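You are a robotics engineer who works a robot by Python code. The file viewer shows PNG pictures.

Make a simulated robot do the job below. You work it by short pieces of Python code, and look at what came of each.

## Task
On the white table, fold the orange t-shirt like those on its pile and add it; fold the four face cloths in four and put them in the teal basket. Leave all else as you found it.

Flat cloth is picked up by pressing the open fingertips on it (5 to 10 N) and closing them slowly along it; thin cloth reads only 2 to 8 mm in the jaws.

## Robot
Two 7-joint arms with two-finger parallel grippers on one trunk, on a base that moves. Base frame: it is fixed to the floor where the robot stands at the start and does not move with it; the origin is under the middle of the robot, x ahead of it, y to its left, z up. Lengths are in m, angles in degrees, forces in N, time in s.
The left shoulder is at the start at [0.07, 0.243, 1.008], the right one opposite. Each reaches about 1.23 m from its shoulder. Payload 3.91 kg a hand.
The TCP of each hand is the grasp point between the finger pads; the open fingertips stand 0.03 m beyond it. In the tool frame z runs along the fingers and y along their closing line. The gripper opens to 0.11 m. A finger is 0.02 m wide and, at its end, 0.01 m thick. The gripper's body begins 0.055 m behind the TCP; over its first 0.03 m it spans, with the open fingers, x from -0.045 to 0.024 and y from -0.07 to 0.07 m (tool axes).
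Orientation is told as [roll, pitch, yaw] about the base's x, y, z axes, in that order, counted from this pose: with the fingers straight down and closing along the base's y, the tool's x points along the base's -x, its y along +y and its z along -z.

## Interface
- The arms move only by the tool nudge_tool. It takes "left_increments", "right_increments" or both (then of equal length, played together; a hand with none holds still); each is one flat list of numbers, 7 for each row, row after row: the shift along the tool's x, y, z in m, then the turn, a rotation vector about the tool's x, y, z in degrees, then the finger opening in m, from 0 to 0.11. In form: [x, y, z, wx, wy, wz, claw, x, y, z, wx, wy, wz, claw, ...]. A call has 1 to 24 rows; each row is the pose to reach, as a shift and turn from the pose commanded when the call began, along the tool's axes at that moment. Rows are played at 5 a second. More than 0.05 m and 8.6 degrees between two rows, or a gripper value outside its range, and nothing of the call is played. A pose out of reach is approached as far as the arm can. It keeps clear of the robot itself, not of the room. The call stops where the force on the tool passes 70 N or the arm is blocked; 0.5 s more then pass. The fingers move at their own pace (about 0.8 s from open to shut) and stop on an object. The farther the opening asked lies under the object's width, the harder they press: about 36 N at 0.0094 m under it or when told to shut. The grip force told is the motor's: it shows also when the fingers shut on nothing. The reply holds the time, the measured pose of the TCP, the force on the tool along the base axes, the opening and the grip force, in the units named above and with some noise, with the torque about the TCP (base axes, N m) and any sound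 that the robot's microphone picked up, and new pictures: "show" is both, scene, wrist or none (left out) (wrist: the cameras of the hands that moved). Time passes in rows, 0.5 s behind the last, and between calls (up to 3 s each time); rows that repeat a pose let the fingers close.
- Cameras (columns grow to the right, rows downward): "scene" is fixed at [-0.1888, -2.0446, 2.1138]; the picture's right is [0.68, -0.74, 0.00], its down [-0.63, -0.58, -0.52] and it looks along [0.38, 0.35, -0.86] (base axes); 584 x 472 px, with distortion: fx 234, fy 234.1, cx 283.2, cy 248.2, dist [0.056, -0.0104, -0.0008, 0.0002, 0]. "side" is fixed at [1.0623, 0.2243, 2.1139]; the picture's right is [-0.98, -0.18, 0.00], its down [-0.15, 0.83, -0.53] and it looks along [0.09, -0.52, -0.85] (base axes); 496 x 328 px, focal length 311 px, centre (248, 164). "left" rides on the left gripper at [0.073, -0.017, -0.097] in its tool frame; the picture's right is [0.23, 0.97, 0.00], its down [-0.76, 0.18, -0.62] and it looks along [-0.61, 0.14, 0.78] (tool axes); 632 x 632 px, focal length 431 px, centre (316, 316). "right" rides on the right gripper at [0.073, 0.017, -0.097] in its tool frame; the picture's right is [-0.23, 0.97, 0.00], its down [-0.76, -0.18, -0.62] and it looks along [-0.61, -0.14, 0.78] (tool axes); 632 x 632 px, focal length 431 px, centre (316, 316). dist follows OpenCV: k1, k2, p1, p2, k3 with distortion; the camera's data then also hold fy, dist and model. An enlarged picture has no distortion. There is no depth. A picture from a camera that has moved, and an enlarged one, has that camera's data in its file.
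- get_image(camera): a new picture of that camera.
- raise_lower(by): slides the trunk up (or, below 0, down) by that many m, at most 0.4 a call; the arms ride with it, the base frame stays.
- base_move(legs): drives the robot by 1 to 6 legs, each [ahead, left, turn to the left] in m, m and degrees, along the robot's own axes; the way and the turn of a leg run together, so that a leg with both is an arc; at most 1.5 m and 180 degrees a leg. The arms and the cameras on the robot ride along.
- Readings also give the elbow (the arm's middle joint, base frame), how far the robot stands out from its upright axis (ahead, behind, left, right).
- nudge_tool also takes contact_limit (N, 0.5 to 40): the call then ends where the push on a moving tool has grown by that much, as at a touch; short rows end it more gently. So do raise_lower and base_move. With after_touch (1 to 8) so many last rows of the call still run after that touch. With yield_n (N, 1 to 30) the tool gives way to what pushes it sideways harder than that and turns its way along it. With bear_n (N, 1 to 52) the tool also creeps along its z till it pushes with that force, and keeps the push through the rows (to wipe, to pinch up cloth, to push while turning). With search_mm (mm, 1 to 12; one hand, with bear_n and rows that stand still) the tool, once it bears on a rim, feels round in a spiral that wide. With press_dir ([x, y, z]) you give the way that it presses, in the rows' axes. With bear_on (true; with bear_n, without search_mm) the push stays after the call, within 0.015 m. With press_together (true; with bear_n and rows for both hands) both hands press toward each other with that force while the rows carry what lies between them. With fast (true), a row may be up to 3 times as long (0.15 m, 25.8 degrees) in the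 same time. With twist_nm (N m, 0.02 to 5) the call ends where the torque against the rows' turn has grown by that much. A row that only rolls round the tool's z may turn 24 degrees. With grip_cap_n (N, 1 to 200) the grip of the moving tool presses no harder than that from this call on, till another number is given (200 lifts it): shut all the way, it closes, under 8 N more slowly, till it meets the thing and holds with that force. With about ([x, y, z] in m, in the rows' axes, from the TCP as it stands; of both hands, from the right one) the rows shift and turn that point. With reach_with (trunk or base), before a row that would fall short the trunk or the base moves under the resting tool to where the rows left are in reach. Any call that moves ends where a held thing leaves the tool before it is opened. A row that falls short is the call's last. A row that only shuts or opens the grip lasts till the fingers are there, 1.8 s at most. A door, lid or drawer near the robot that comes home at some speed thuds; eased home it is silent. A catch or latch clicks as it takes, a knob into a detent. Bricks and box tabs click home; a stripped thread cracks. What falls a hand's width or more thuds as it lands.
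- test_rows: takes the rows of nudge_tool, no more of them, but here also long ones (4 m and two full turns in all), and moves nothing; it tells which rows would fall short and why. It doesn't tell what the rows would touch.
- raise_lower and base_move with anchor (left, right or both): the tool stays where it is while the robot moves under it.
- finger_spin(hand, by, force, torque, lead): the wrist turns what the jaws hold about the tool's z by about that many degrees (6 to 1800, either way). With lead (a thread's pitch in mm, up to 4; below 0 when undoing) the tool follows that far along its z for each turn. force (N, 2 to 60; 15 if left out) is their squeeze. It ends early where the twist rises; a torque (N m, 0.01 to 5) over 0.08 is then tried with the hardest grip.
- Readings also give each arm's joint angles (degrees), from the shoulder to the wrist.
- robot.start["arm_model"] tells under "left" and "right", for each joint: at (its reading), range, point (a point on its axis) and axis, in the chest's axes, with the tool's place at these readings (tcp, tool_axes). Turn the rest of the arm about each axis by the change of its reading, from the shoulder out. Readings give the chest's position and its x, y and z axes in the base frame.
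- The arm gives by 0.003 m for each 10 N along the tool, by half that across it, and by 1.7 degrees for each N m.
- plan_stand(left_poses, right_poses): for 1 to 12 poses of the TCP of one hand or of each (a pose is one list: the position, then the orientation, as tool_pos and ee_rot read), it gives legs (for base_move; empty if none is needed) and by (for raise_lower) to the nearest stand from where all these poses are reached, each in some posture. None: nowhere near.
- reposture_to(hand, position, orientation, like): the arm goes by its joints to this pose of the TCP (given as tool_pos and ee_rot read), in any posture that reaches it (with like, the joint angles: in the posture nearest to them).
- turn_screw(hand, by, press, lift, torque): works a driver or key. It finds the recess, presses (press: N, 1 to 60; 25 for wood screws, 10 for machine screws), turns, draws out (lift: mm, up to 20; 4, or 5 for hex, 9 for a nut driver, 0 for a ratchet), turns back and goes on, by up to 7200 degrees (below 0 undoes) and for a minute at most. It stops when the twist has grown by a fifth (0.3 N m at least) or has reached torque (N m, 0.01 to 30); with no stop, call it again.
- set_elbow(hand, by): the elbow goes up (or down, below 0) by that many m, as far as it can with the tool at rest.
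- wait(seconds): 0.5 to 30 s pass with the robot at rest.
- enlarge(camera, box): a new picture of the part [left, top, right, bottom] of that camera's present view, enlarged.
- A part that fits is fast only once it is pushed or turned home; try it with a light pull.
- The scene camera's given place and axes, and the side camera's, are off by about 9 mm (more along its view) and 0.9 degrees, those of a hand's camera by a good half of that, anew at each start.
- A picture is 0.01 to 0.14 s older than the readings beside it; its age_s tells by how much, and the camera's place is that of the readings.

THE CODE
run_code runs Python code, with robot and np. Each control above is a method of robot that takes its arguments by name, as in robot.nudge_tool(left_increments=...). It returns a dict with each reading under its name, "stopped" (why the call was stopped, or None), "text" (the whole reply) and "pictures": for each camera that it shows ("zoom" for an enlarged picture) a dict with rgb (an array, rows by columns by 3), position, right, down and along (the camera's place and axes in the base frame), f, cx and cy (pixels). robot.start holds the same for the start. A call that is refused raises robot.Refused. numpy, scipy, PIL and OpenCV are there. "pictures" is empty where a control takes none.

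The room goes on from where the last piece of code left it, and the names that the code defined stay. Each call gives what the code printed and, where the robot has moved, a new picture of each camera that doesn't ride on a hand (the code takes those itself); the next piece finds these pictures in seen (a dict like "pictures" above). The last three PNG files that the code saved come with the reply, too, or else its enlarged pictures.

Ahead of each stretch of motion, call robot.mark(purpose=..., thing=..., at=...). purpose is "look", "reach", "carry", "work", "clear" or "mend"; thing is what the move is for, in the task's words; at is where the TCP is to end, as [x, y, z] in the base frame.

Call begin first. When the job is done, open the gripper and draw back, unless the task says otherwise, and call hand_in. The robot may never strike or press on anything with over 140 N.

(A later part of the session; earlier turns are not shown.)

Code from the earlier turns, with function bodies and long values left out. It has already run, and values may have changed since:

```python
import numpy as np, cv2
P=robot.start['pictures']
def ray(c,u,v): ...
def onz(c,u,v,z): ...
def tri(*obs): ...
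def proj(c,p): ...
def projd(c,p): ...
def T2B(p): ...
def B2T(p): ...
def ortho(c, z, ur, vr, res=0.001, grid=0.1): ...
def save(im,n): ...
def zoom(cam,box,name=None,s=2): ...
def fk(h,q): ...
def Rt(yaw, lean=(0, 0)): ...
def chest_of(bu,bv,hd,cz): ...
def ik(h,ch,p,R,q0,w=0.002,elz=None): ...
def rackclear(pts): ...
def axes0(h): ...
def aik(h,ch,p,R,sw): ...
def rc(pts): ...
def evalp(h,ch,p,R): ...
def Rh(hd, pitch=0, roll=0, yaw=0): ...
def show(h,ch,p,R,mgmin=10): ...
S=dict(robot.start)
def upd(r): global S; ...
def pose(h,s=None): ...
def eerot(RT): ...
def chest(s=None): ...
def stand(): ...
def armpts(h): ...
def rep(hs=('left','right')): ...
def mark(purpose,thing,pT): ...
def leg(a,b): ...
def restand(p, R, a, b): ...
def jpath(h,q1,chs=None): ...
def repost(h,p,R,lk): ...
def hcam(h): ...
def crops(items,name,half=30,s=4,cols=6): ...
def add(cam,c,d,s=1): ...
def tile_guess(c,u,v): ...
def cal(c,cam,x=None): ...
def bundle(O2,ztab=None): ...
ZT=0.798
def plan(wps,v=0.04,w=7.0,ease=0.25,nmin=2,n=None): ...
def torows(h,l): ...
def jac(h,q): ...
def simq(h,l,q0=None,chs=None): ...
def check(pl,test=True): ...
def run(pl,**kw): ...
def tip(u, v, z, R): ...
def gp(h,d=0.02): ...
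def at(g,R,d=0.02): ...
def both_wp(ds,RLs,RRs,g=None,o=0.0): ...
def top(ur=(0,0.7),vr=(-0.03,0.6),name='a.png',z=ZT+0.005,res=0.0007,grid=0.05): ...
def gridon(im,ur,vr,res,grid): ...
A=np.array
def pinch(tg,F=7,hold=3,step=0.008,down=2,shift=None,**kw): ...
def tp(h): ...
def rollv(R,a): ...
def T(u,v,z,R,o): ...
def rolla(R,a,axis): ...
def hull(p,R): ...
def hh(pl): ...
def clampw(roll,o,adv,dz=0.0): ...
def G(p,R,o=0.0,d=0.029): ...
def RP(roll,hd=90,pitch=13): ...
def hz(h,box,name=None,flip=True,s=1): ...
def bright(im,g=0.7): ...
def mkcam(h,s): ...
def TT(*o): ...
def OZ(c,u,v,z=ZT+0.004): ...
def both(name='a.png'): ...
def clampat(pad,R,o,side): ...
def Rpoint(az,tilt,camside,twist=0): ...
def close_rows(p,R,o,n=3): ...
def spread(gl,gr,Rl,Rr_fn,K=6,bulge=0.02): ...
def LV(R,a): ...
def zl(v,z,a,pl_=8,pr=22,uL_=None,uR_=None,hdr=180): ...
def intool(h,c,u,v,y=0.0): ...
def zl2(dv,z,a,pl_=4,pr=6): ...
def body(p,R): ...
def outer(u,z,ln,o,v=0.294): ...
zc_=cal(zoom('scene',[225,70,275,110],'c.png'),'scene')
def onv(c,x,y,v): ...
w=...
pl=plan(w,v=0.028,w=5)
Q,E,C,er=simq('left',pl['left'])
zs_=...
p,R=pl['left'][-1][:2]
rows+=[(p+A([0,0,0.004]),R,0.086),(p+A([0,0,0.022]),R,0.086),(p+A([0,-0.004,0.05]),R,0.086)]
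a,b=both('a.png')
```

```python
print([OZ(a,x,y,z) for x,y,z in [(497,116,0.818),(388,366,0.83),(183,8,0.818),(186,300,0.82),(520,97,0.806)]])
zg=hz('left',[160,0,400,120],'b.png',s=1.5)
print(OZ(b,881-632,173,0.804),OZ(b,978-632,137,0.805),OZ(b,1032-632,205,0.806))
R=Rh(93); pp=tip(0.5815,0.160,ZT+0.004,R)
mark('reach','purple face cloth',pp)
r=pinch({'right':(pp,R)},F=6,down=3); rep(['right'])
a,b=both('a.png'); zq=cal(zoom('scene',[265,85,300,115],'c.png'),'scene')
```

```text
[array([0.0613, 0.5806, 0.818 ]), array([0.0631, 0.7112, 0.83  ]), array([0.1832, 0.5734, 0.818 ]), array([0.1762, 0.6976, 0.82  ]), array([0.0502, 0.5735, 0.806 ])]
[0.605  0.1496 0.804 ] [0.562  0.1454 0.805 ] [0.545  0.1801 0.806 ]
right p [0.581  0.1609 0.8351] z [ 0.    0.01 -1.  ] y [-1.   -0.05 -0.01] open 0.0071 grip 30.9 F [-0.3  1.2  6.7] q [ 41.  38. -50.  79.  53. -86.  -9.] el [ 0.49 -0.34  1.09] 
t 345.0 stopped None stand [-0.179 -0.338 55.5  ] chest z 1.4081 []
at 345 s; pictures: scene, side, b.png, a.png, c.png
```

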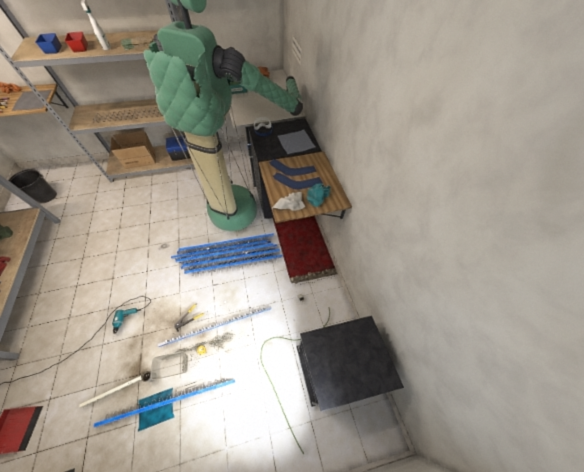

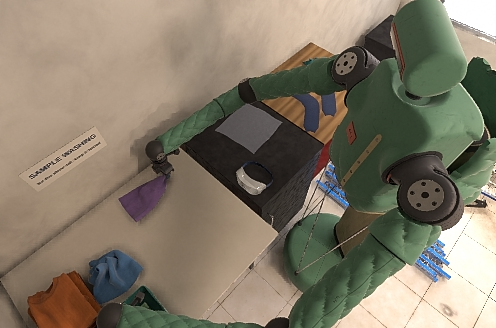

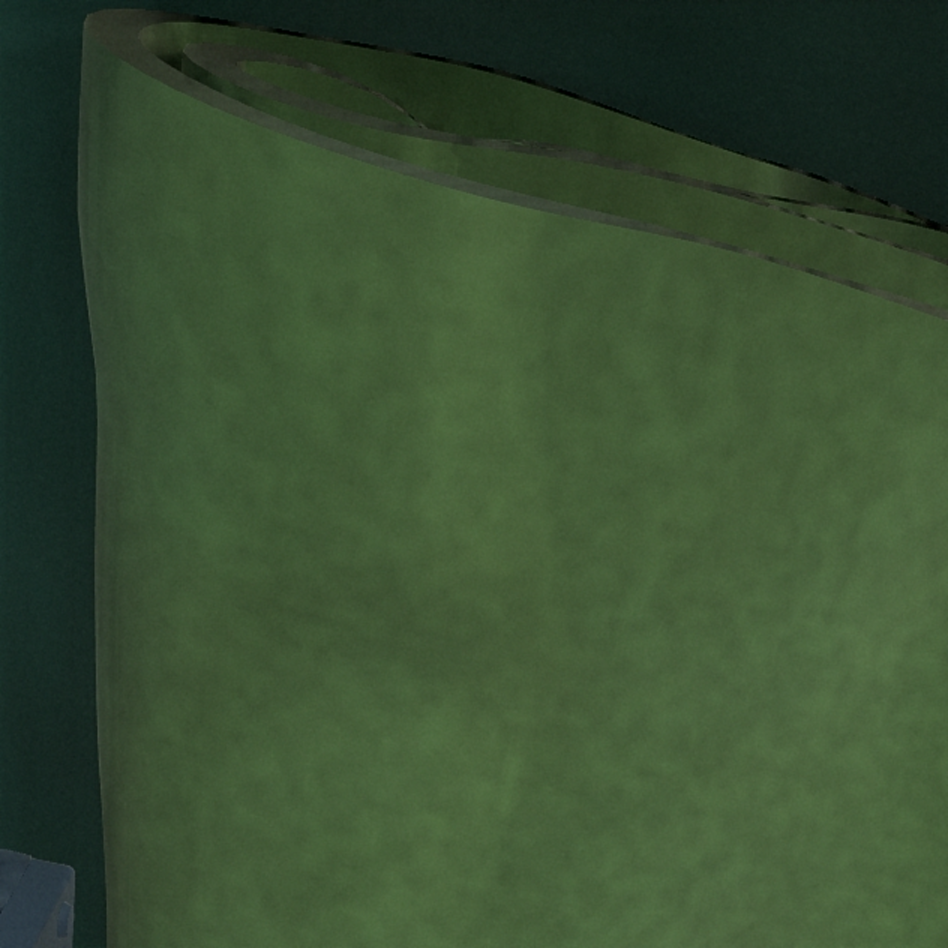

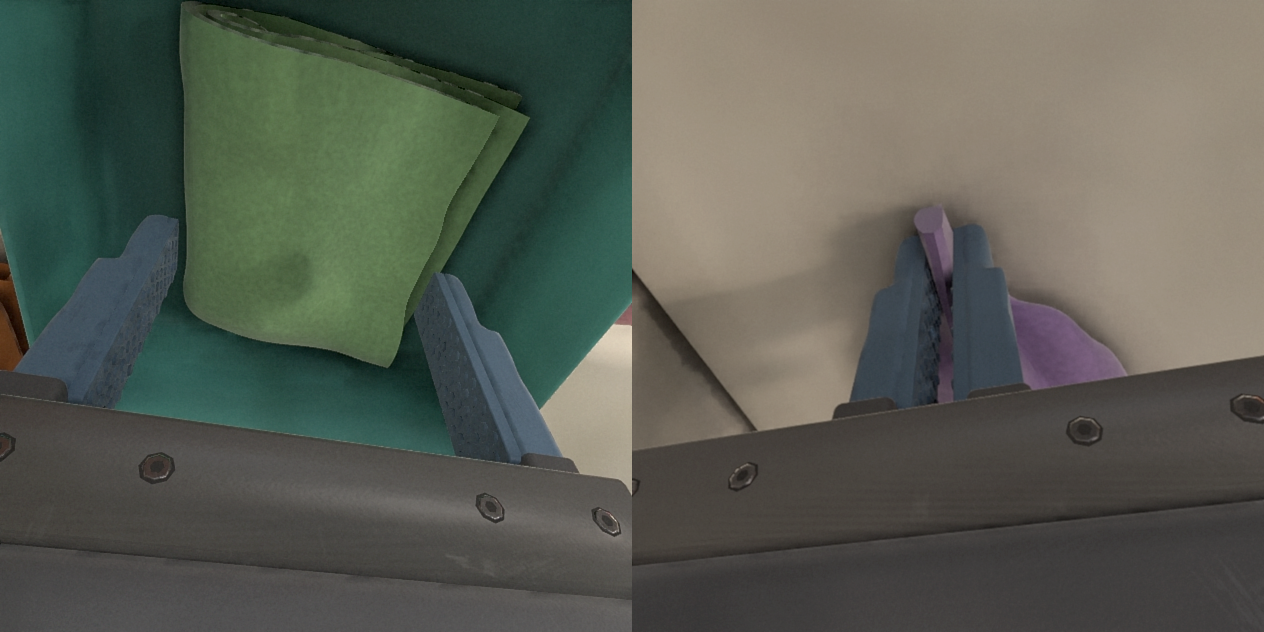

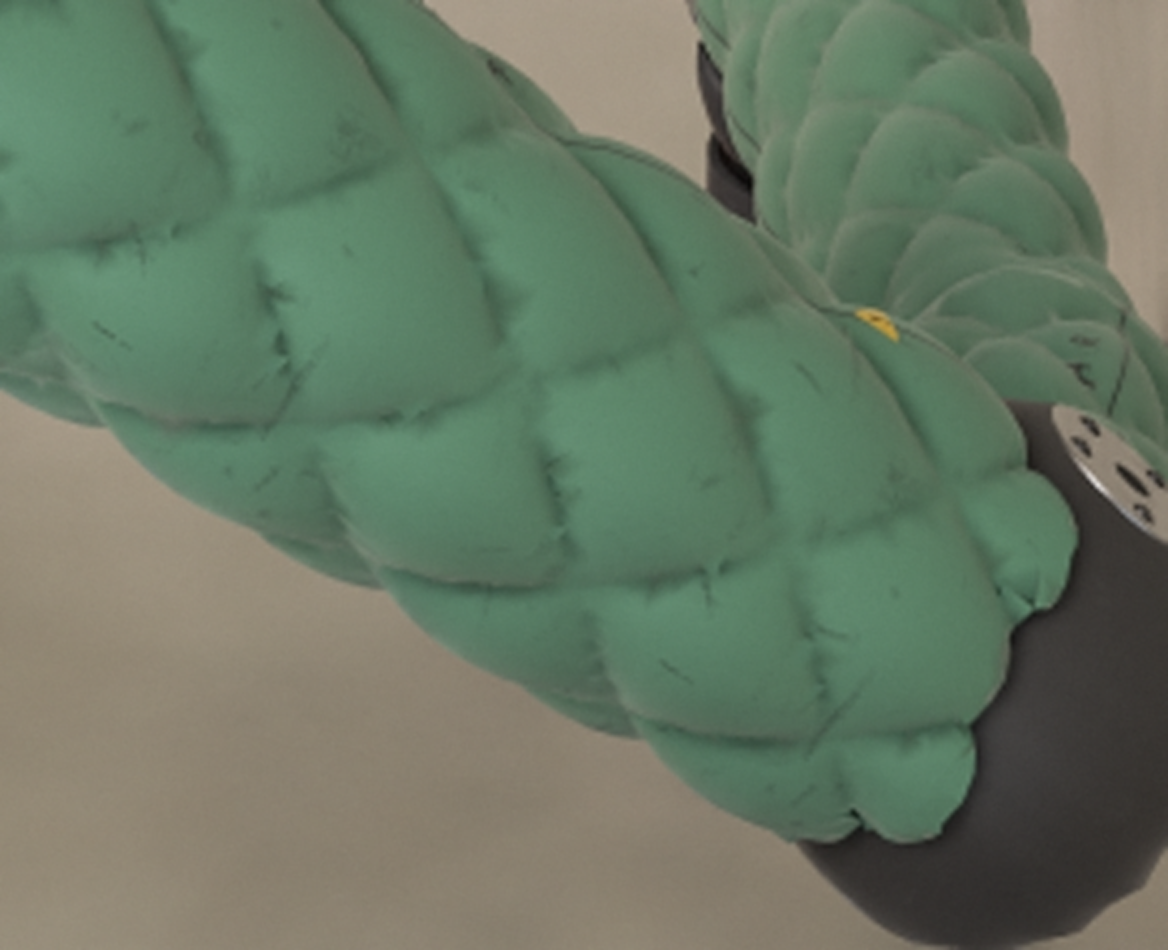

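```python
WAITL=G((0.04,0.30,0.945),Rh(0,70),0.04)
w={'right':[G((0.565,0.175,0.87),Rh(97)),G((0.52,0.22,1.0),Rh(115,3)),G((0.43,0.26,1.13),Rh(148,5)),G((0.35,0.28,1.175),Rh(180,8))],
   'left':[G((0.135,0.60,0.925),rollv(Rh(85),4),0.08),G((0.135,0.47,0.94),Rh(60,10),0.065),G((0.09,0.36,0.945),Rh(28,38),0.05),WAITL]}
pl=plan(w,v=0.038,w=7.5); check(pl); print(hh(pl).min())
Q,E,C,er=simq('left',pl['left']); print(C.round(2)); print([round(body(p,R)[:,2].min(),3) for p,R,o in pl['left']])
```

```text
right 22 rows; qend [  64.   28.  -55.   95.   76. -109.  -67.] margin [106.  51.  92.  49.  88.   6. 105.] err 0.000 el end [ 0.51 -0.17  1.22] el zmin 1.09 umax 0.53 
left 22 rows; qend [ 37.  65. -75. 117.  46.  -1.   8.] margin [ 93.  48.  72.  24. 113.  19. 116.] err 0.000 el end [-0.63  0.27  1.2 ] el zmin 1.10 umax -0.27 clr 0.10
every row is in reach
0.284
[0.1  0.1  0.11 0.1  0.1  0.11 0.11 0.12 0.13 0.14 0.15 0.16 0.17 0.18 0.19 0.19 0.19 0.19 0.19 0.18 0.18 0.18]
[np.float64(0.966), np.float64(0.98), np.float64(0.995), np.float64(1.005), np.float64(1.011), np.float64(1.016), np.float64(1.018), np.float64(1.019), np.float64(1.014), np.float64(1.01), np.float64(1.001), np.float64(0.991), np.float64(0.981), np.float64(0.971), np.float64(0.958), np.float64(0.944), np.float64(0.931), np.float64(0.919), np.float64(0.909), np.float64(0.902), np.float64(0.896), np.float64(0.893)]
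at 345 s; pictures: scene, side
```

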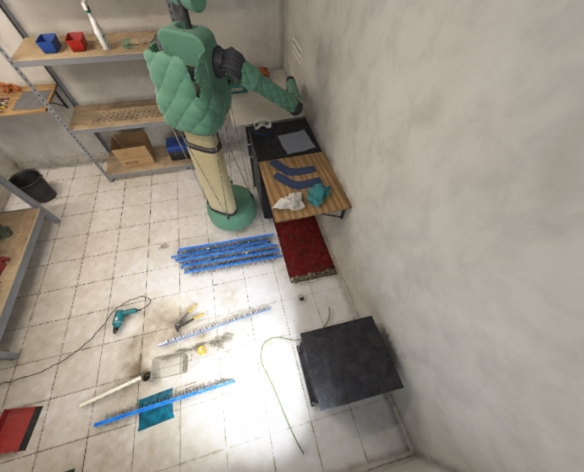

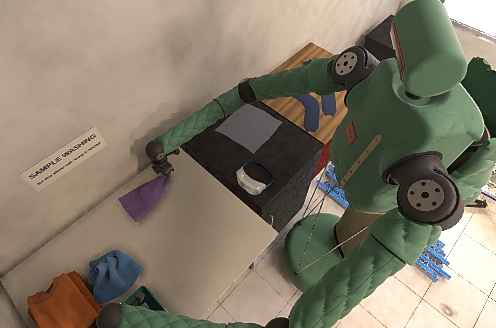

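```python
WAITL=G((0.06,0.30,0.935),Rh(0,55),0.04)
w['left'][-1]=WAITL; w['left'][-2]=G((0.10,0.36,0.94),Rh(28,32),0.05)
pl=plan(w,v=0.038,w=7.5); check(pl,False)
mark('carry','purple face cloth',pl['right'][-1][0])
run(pl); rep()
def looks(sb=[125,160,235,270],cb=[228,55,298,112]):
    global a,b,zs_,zc_
    a,b=both('a.png'); zs_=cal(zoom('side',sb,'b.png'),'side'); zc_=cal(zoom('scene',cb,'c.png'),'scene')
looks()
```

```text
right 20 rows; qend [  64.   28.  -55.   95.   76. -109.  -67.] margin [106.  51.  92.  49.  88.   6. 105.] err 0.000 el end [ 0.51 -0.17  1.22] el zmin 1.09 umax 0.53 
left 20 rows; qend [ 33.  60. -64. 119.  55. -25.  -1.] margin [ 97.  48.  83.  25. 109.  19. 116.] err 0.000 el end [-0.61  0.27  1.16] el zmin 1.10 umax -0.27 clr 0.10
left p [0.0374 0.2988 0.9507] z [ 0.82  0.01 -0.57] y [-0.01  1.    0.  ] open 0.0394 grip 0.0 F [ 0.5  1.4 -0.7] q [ 31.  60. -62. 120.  53. -26.   1.] el [-0.61  0.26  1.16] clr 0.18
right p [0.3558 0.2804 1.2011] z [-0.14 -0.01 -0.99] y [-0.   -1.    0.01] open 0.0062 grip 27.9 F [-0.3  0.6 -0.4] q [  71.   32.  -64.   96.   82. -103.  -65.] el [ 0.53 -0.18  1.27] 
t 350.4 stopped None stand [-0.179 -0.338 55.5  ] chest z 1.4078 []
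at 351 s; pictures: scene, side, a.png, b.png, c.png
```

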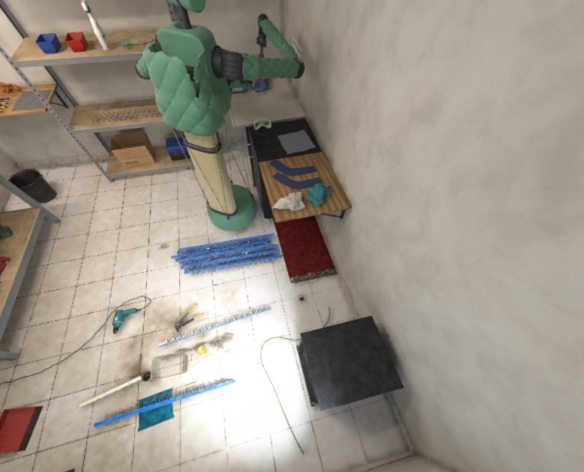

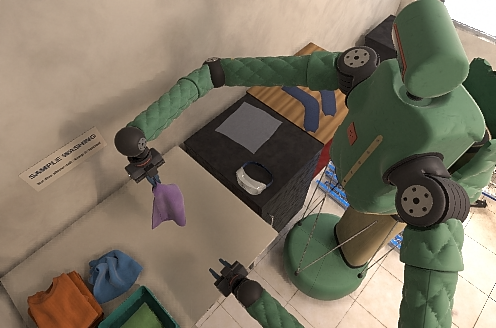

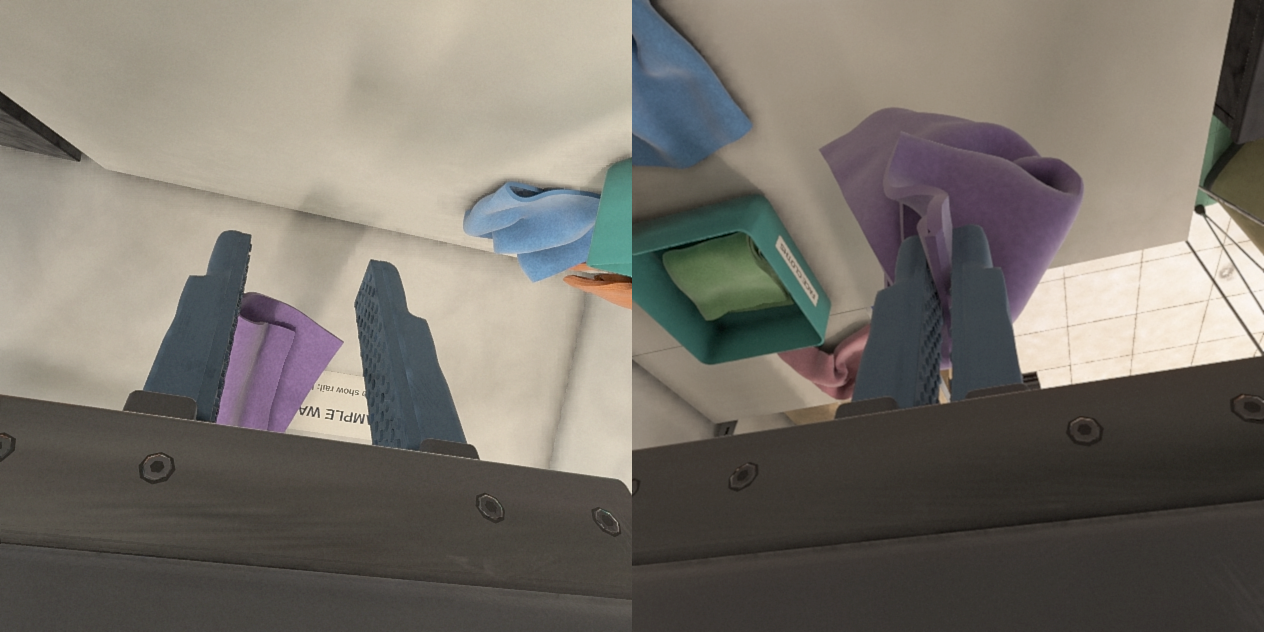

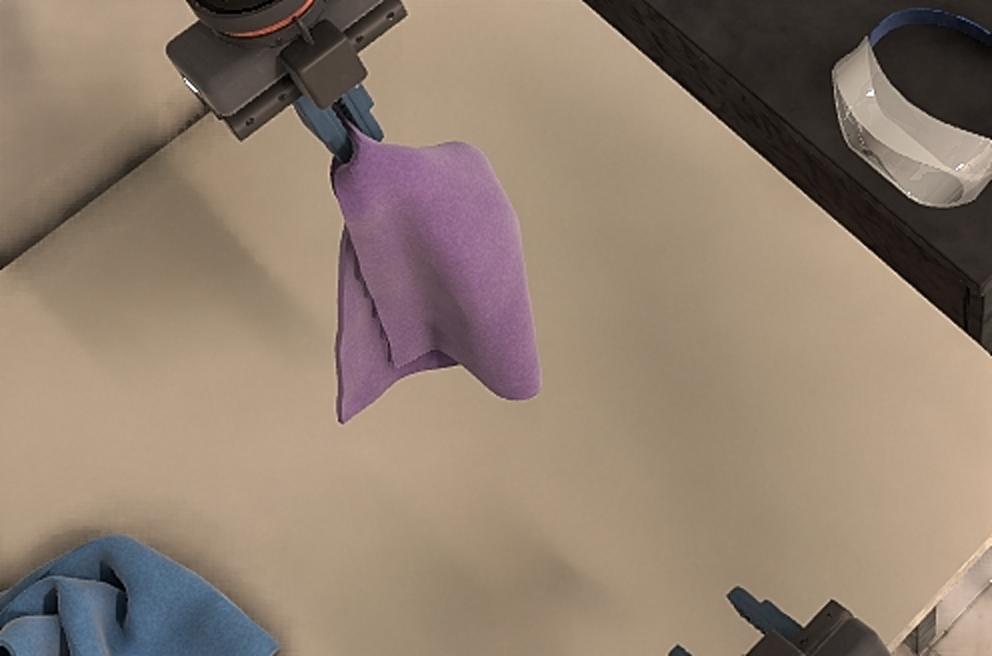

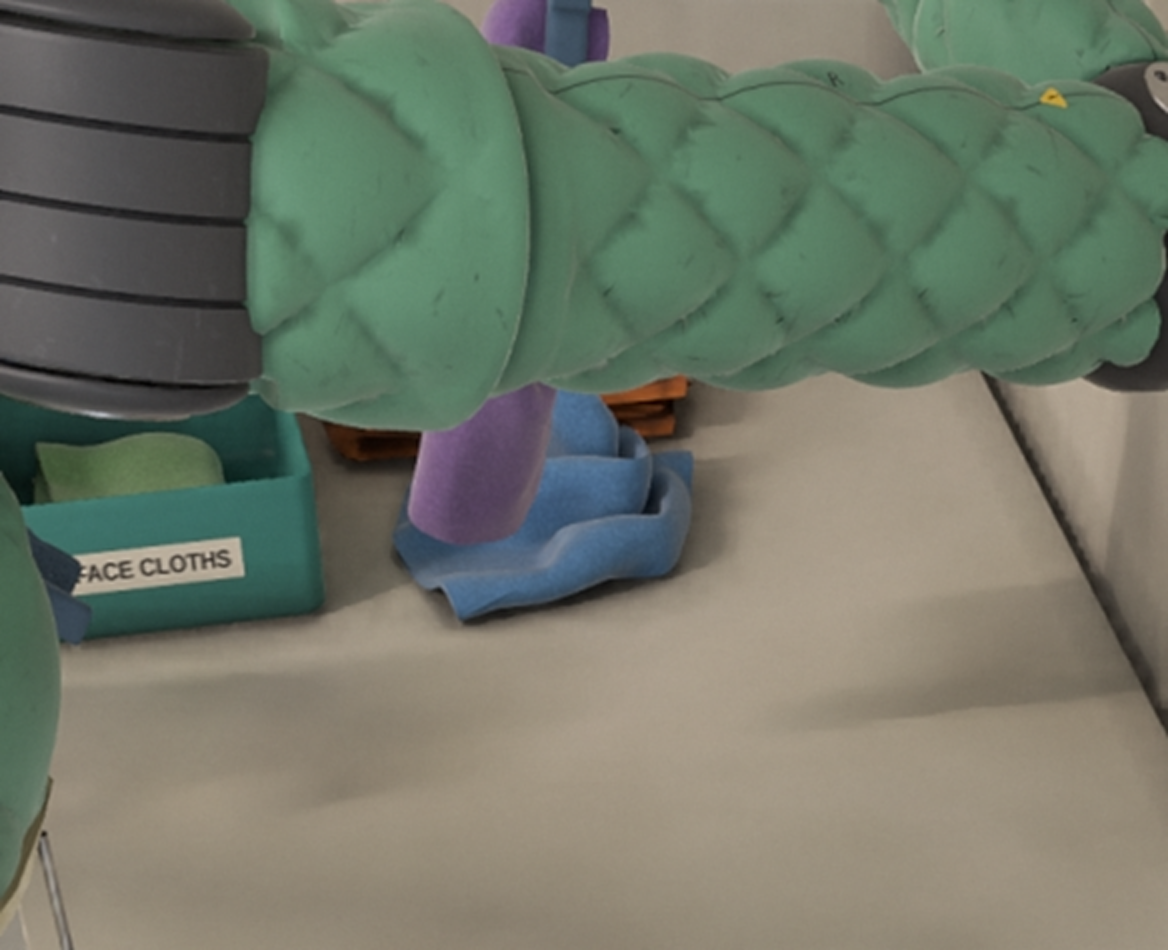

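```python
zr=hz('right',[180,90,470,380],'a.png',s=1.5)
zl_=hz('left',[200,280,360,440],'b.png',s=1.5)
zs2=cal(zoom('side',[135,170,200,232],'c.png'),'side')
```

```text
at 354 s; pictures: a.png, b.png, c.png
```

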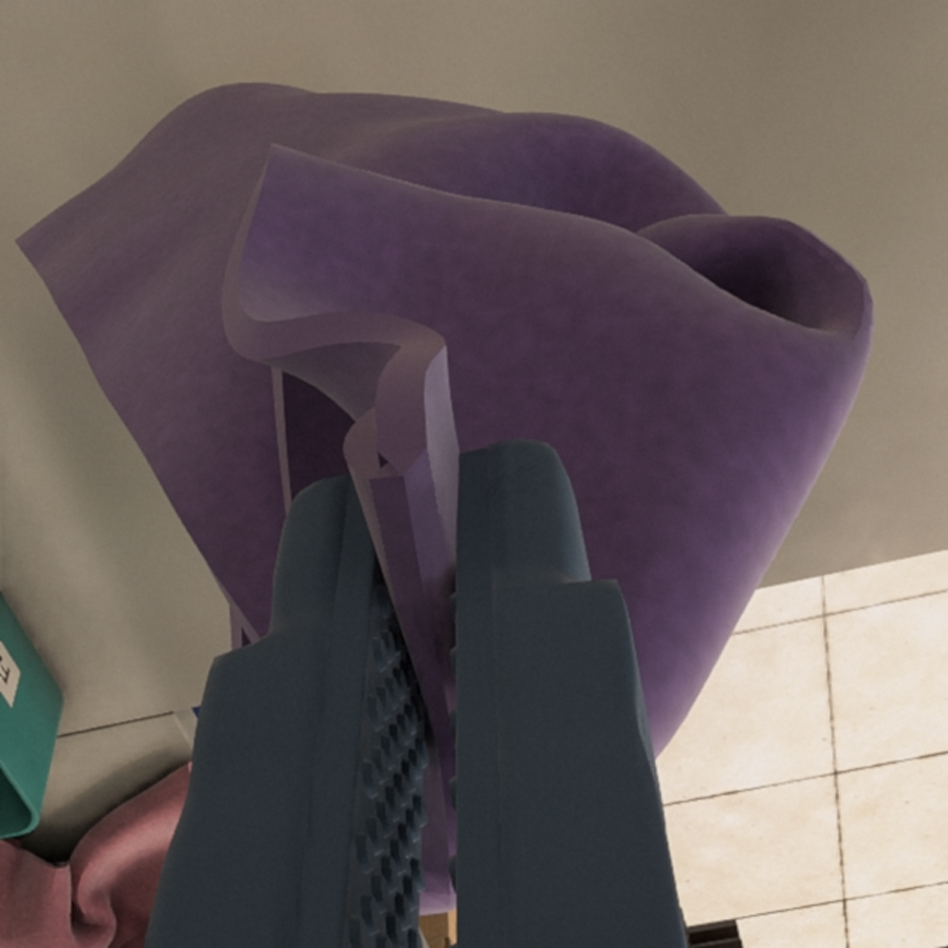

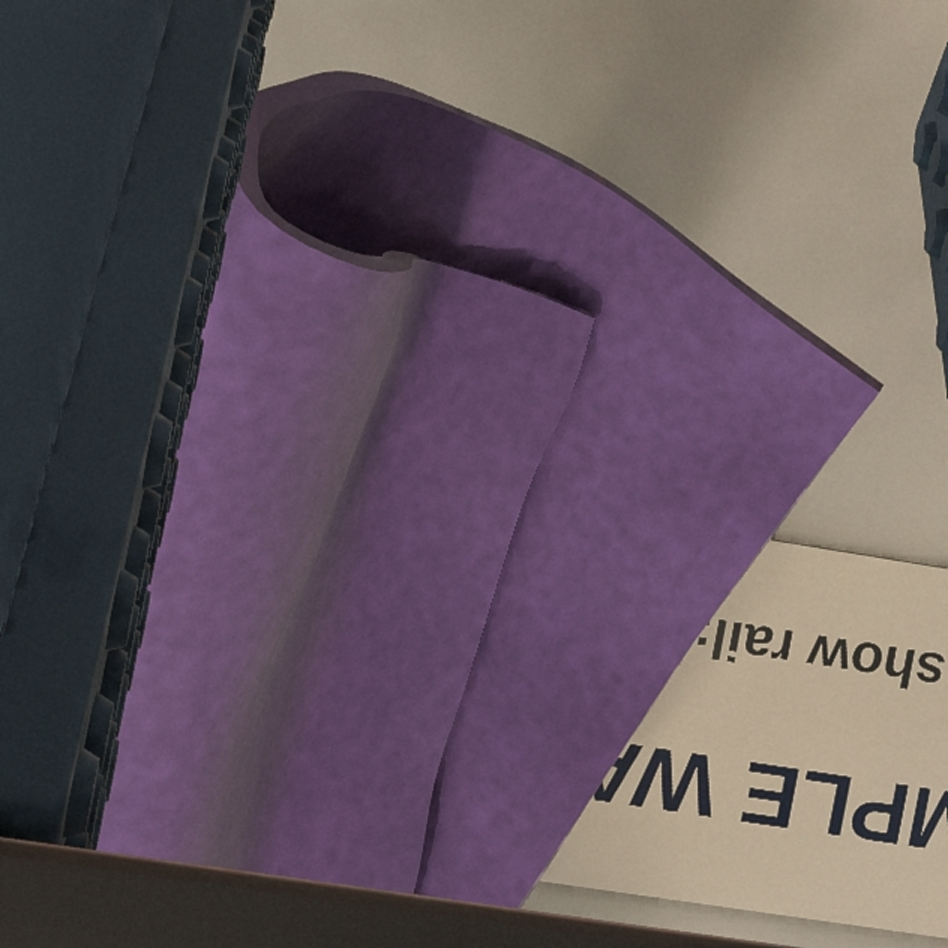

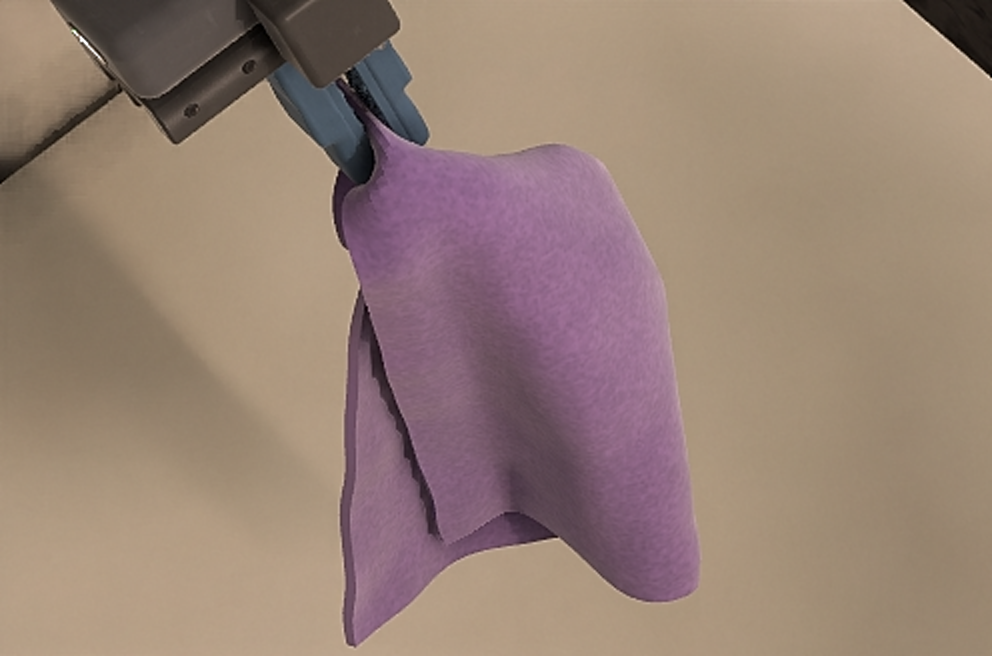

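```python
H=TT((zs2,352/2,645/2),(zl_,882/1.5,388/1.5),(zr,17/1.5,243/1.5)); print('H',H)
print('E',TT((zs2,443/2,543/2),(zl_,594/1.5,318/1.5)))
def curve3(c1,pts1,c2,pts2,n=60):
    """match each point in pts1 to the polyline pts2 by least ray distance"""
    P2=A(pts2,float); s=np.r_[0,np.cumsum(np.linalg.norm(np.diff(P2,axis=0),axis=1))]; ss=np.linspace(0,s[-1],n*4)
    Q2=np.c_[np.interp(ss,s,P2[:,0]),np.interp(ss,s,P2[:,1])]; out=[]
    for x,y in pts1:
        r=[tri((c1,x,y),(c2,*q)) for q in Q2]; i=int(np.argmin([e[1][0] for e in r])); out.append((B2T(r[i][0]).round(4),r[i][1][0]))
    return out
print('side edge',curve3(zl_,A([(800,500),(700,645),(600,790)])/1.5,zs2,A([(350,645),(346,500),(352,380),(362,290)])/2))
print('bottom edge',curve3(zl_,A([(780,310),(680,235),(580,170)])/1.5,zs2,A([(355,645),(400,605),(440,568),(480,550),(555,537)])/2))
print('G',OZ(zr,272/1.5,147/1.5,1.13),OZ(zr,272/1.5,147/1.5,1.10))
```

```text
H (array([0.3131, 0.3817, 0.9835]), [0.0005, 0.0011, 0.0015])
E (array([0.3223, 0.3355, 0.9815]), [0.0003, 0.0003])
side edge [(array([0.3174, 0.3739, 1.0047]), 0.0), (array([0.3214, 0.363 , 1.0317]), 0.0001), (array([0.3251, 0.3517, 1.0591]), 0.0001)]
bottom edge [(array([0.3175, 0.3648, 0.9746]), 0.0), (array([0.3227, 0.3472, 0.9658]), 0.0), (array([0.323 , 0.3292, 0.9583]), 0.0)]
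G [0.3784 0.2906 1.13  ] [0.3665 0.2961 1.1   ]
at 354 s; pictures: none, as the robot has not moved
```

```python
w={'right':[G((0.352,0.295,1.165),Rh(217,5)),G((0.355,0.305,1.16),Rh(252,3))],
   'left':[G((0.11,0.30,0.95),Rh(0,68),0.036),G((0.165,0.30,0.965),Rh(0,80),0.034)]}
pl=plan(w,v=0.03,w=7); check(pl); print(hh(pl).min())
mark('reach','purple face cloth',pl['left'][-1][0])
run(pl); rep()
looks([135,170,225,260])
```

```text
right 13 rows; qend [  75.   29.  -72.   91.   79. -103. -138.] margin [95. 52. 75. 50. 82. 11. 34.] err 0.000 el end [ 0.52 -0.15  1.3 ] el zmin 1.27 umax 0.53 
left 13 rows; qend [ 34.  51. -67. 110.  57.  -1.  -7.] margin [ 97.  74.  80.  26. 107.  90. 165.] err 0.000 el end [-0.54  0.27  1.11] el zmin 1.11 umax -0.54 clr 0.18
every row is in reach
0.23
left p [0.1364 0.2997 0.97  ] z [ 0.98 -0.01 -0.18] y [0.01 1.   0.  ] open 0.0332 grip 0.0 F [ 0.8  1.9 -0.7] q [ 34.  51. -66. 111.  59.  -0.  -9.] el [-0.54  0.27  1.11] clr 0.18
right p [0.3554 0.3073 1.1888] z [-0.02 -0.05 -1.  ] y [ 0.95 -0.31  0.  ] open 0.0056 grip 25.3 F [-0.1  0.4 -0.4] q [  76.   30.  -73.   92.   80. -102. -137.] el [ 0.53 -0.15  1.31] 
t 357.3 stopped None stand [-0.179 -0.338 55.4  ] chest z 1.4077 []
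at 358 s; pictures: scene, side, a.png, b.png, c.png
```

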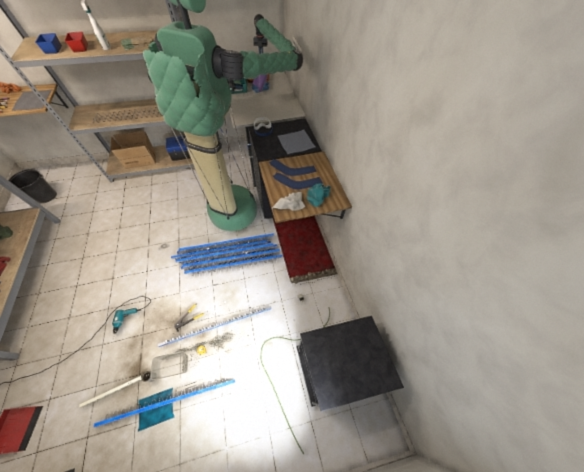

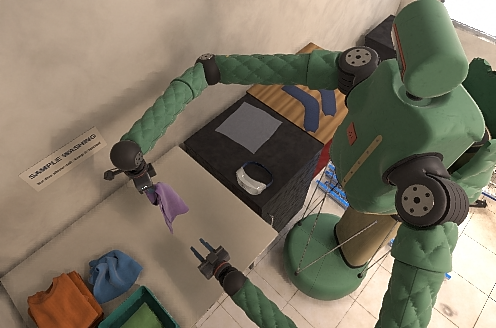

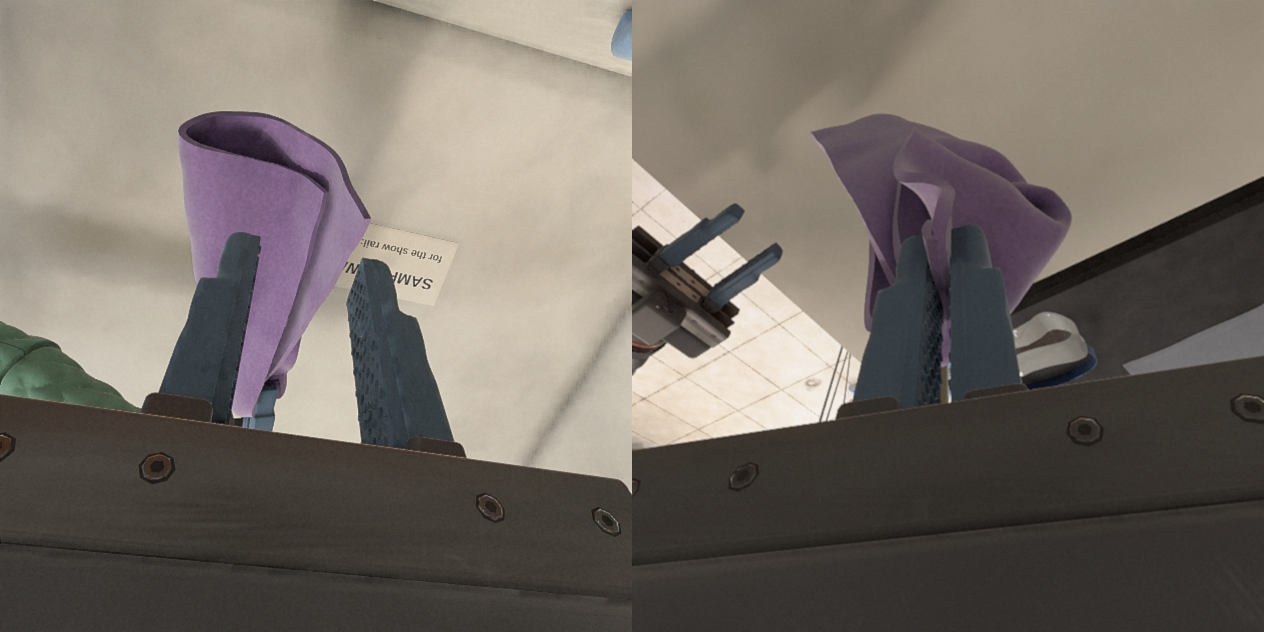

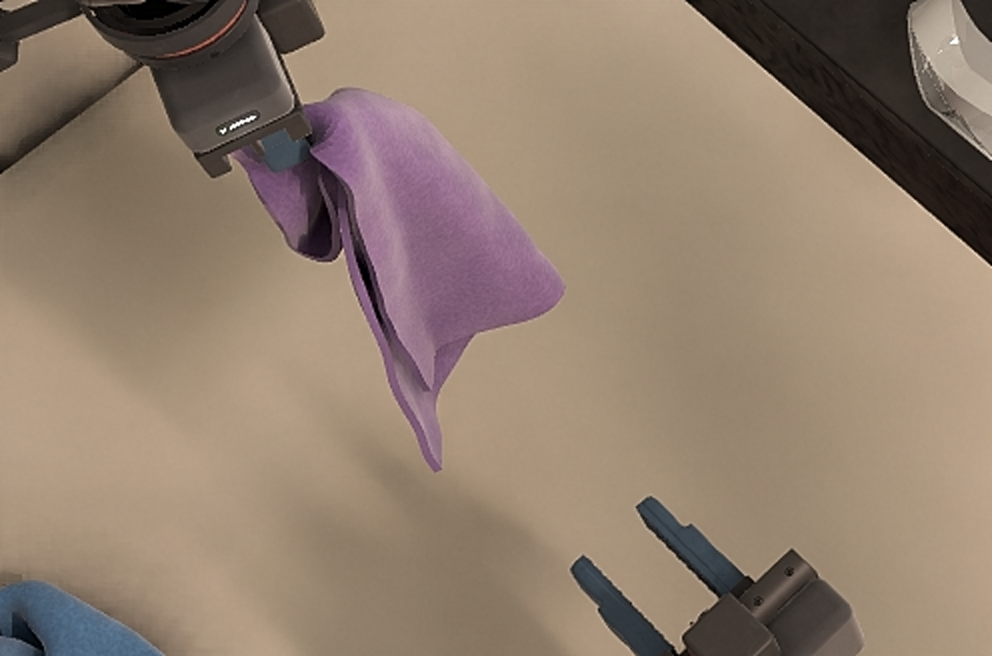

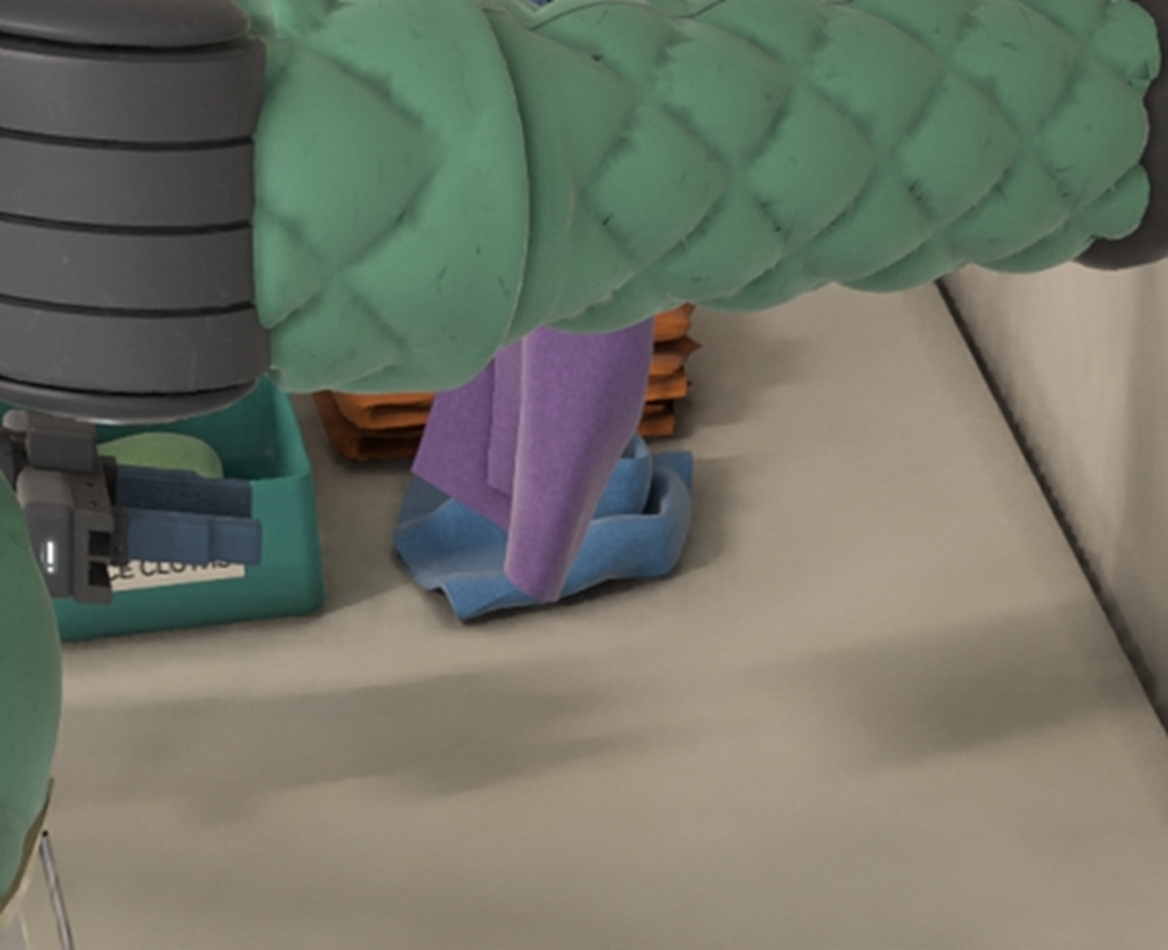

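```python
H=TT((zs_,438/2,470/2),(zc_,412/2,471/2),(a,370,220),(b,812-632,132)); print('H',H)
print('E',TT((zs_,431/2,390/2),(zc_,489/2,486/2),(a,326,194)))
print('side',curve3(zc_,A([(422,435),(434,400)])/2,zs_,A([(436,468),(412,425),(388,380),(370,320)])/2))
print('bottom',curve3(zc_,A([(445,492),(480,513),(505,530)])/2,zs_,A([(441,468),(438,410),(445,385),(474,335)])/2))
```

```text
H (array([0.2606, 0.338 , 0.9651]), [0.003, 0.0019, 0.0018, 0.0038])
E (array([0.2989, 0.3154, 0.9644]), [0.0005, 0.002, 0.0018])
side [(array([0.2668, 0.34  , 0.9805]), 0.0), (array([0.2752, 0.338 , 0.9982]), 0.0)]
bottom [(array([0.2758, 0.3308, 0.9546]), 0.0), (array([0.2934, 0.3201, 0.9468]), 0.0), (array([0.3053, 0.3079, 0.9423]), 0.0)]
at 358 s; pictures: none, as the robot has not moved
```

```python
RL=Rh(-18,76); g=A([0.2855,0.328,0.968])
pl=plan({'left':[G(g-RL[:,2]*0.05,RL,0.03),G(g,RL,0.028)]},v=0.025); check(pl,False); print(hh(pl).min())
mark('reach','purple face cloth',pl['left'][-1][0])
run(pl); rep(['left'])
looks([145,185,215,255])
```

```text
left 8 rows; qend [  80.   36. -120.   92.   49.   23.   25.] margin [ 87.  59.  24.  36. 102.  90. 146.] err 0.000 el end [-0.32  0.4   1.31] el zmin 1.15 umax -0.32 clr 0.07
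0.144
STOPPED stopped in row 6 (left hand): the arm was blocked; the commanded pose is now the measured one
left p [0.2006 0.3467 0.986 ] z [ 0.94 -0.26 -0.23] y [ 0.27  0.96 -0.  ] open 0.0304 grip 0.0 F [ 1.3  1.6 -0.8] q [  77.   45. -114.   99.   43.   20.   26.] el [-0.41  0.39  1.3 ] clr 0.08
t 360.1 stopped stopped in row 6 (left hand): the arm was blocked; the commanded pose is now the measured one stand [-0.179 -0.338 55.4  ] chest z 1.4082 []
at 361 s; pictures: scene, side, a.png, b.png, c.png
```

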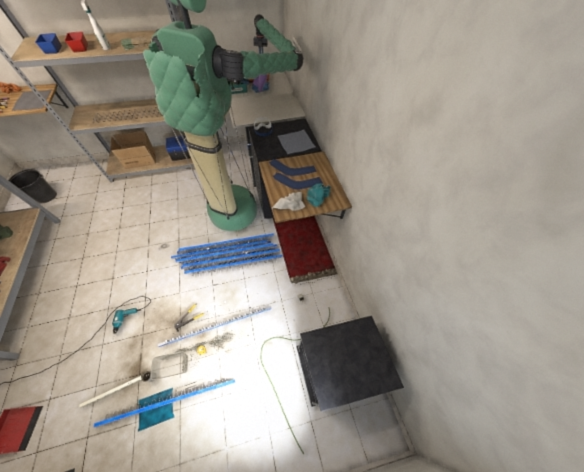

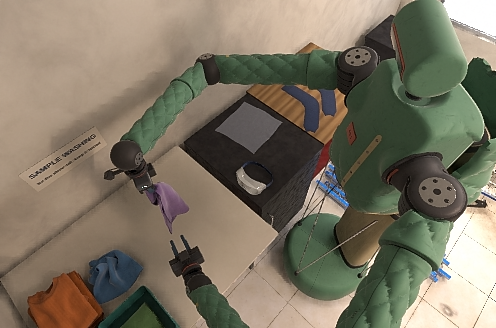

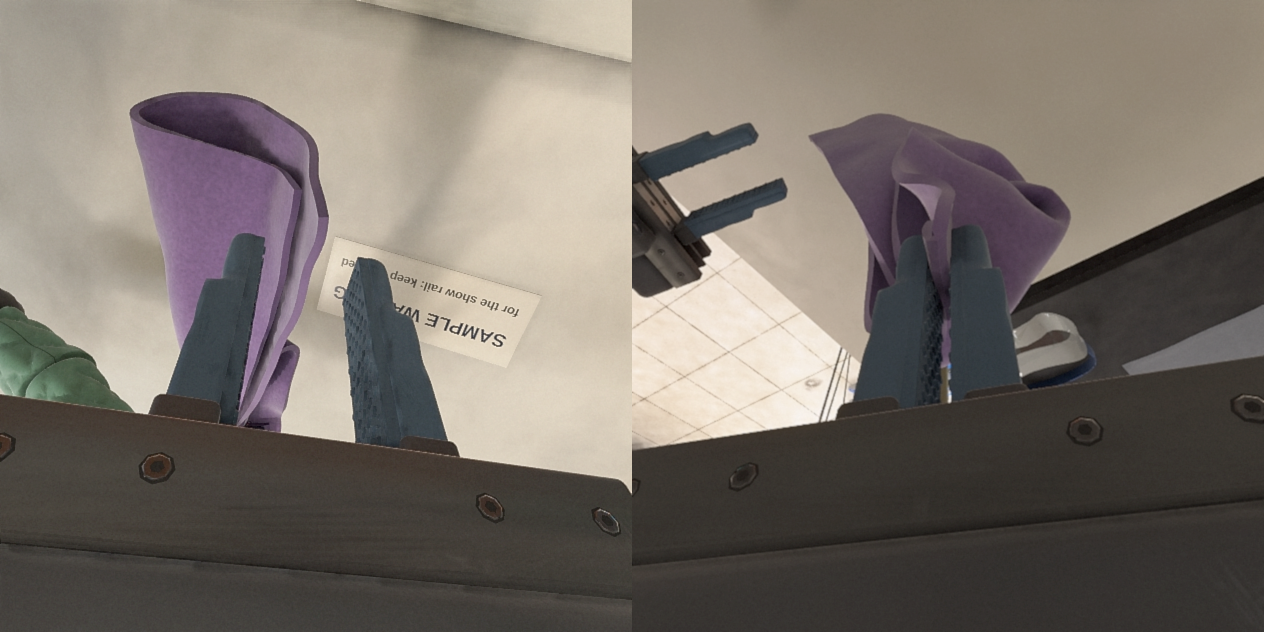

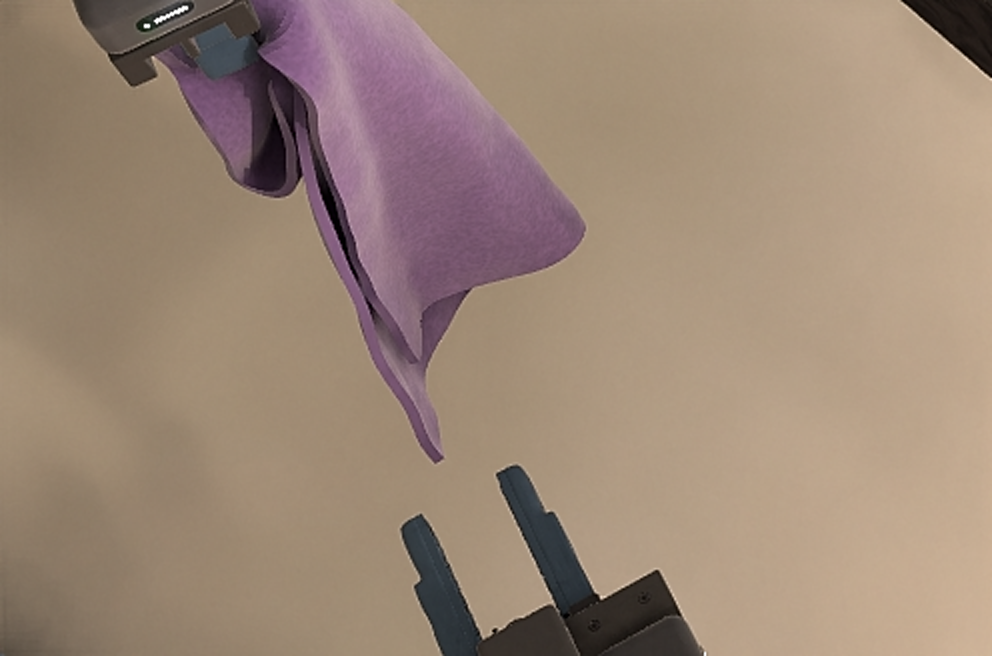

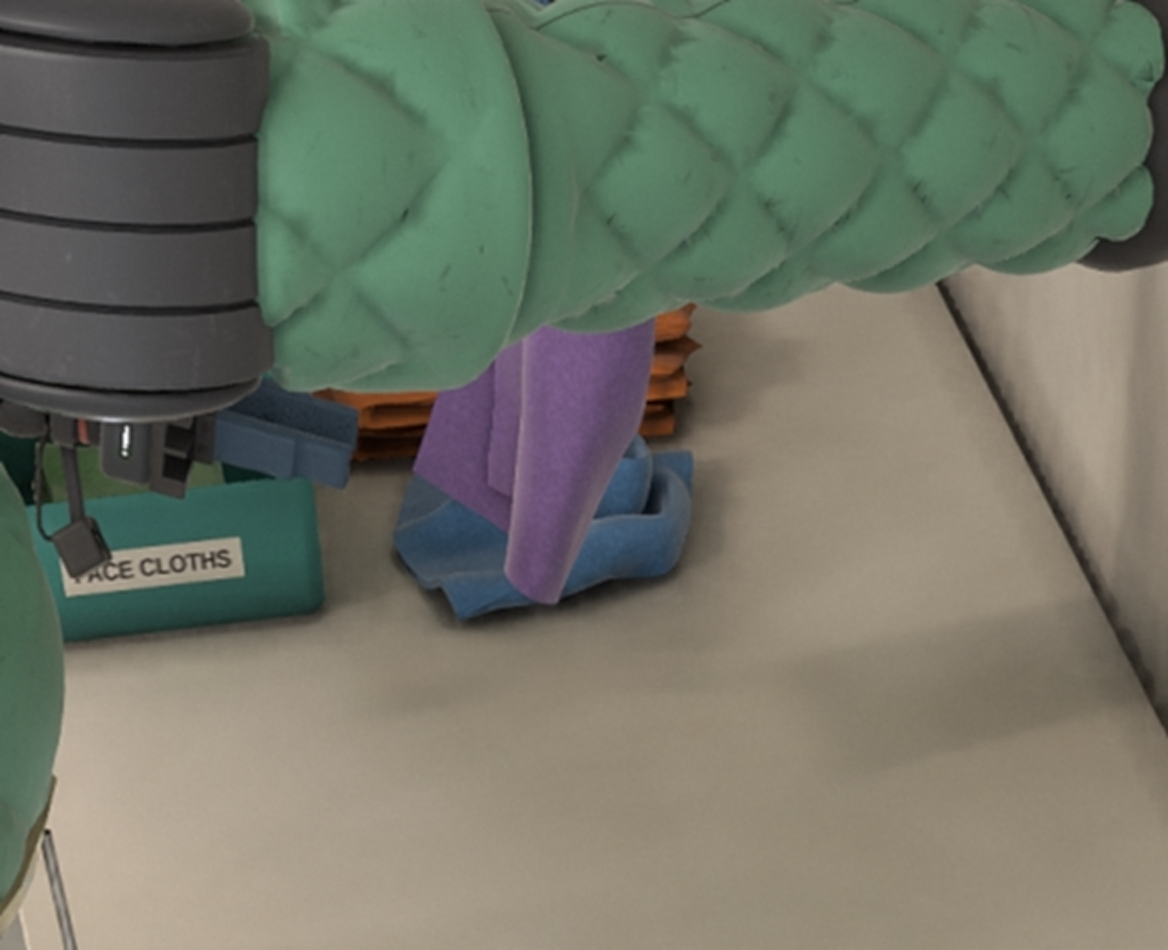

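```python
print(S['text'][:1500])
z1=cal(zoom('scene',[10,0,190,130],'a.png'),'scene')
print(armpts('left').round(3))
print(proj(cal(P['scene'],'scene'),T2B(armpts('left')[[1,3,5]])))
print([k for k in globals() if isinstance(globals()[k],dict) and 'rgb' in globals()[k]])
print(robot.start['pictures'].keys())
```

```text
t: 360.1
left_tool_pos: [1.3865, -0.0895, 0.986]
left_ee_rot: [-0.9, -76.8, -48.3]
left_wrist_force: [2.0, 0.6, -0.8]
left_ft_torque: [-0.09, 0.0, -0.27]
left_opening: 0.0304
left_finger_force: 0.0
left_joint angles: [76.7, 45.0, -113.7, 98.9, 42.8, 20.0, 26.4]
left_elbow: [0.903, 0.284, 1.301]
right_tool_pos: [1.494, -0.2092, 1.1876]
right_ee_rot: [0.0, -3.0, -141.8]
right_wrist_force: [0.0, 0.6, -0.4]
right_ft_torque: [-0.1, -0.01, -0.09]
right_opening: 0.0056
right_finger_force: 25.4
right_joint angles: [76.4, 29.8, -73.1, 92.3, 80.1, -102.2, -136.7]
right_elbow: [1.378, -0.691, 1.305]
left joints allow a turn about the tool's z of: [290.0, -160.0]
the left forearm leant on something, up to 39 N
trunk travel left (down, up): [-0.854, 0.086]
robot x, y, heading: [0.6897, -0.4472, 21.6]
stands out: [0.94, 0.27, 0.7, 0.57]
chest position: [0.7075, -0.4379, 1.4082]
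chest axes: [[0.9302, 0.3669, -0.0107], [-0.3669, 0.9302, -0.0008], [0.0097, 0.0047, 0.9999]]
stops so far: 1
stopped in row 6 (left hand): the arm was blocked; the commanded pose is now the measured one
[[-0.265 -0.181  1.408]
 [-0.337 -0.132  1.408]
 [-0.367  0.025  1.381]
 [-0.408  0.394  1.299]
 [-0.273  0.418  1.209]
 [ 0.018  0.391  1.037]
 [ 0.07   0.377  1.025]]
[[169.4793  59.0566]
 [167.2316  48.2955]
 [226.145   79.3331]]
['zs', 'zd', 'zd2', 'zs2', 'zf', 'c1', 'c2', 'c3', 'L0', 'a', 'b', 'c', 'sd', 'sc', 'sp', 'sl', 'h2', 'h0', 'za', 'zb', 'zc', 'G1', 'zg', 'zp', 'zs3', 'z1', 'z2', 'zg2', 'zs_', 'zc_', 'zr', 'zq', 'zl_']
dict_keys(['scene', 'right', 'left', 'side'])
at 361 s; pictures: a.png
```

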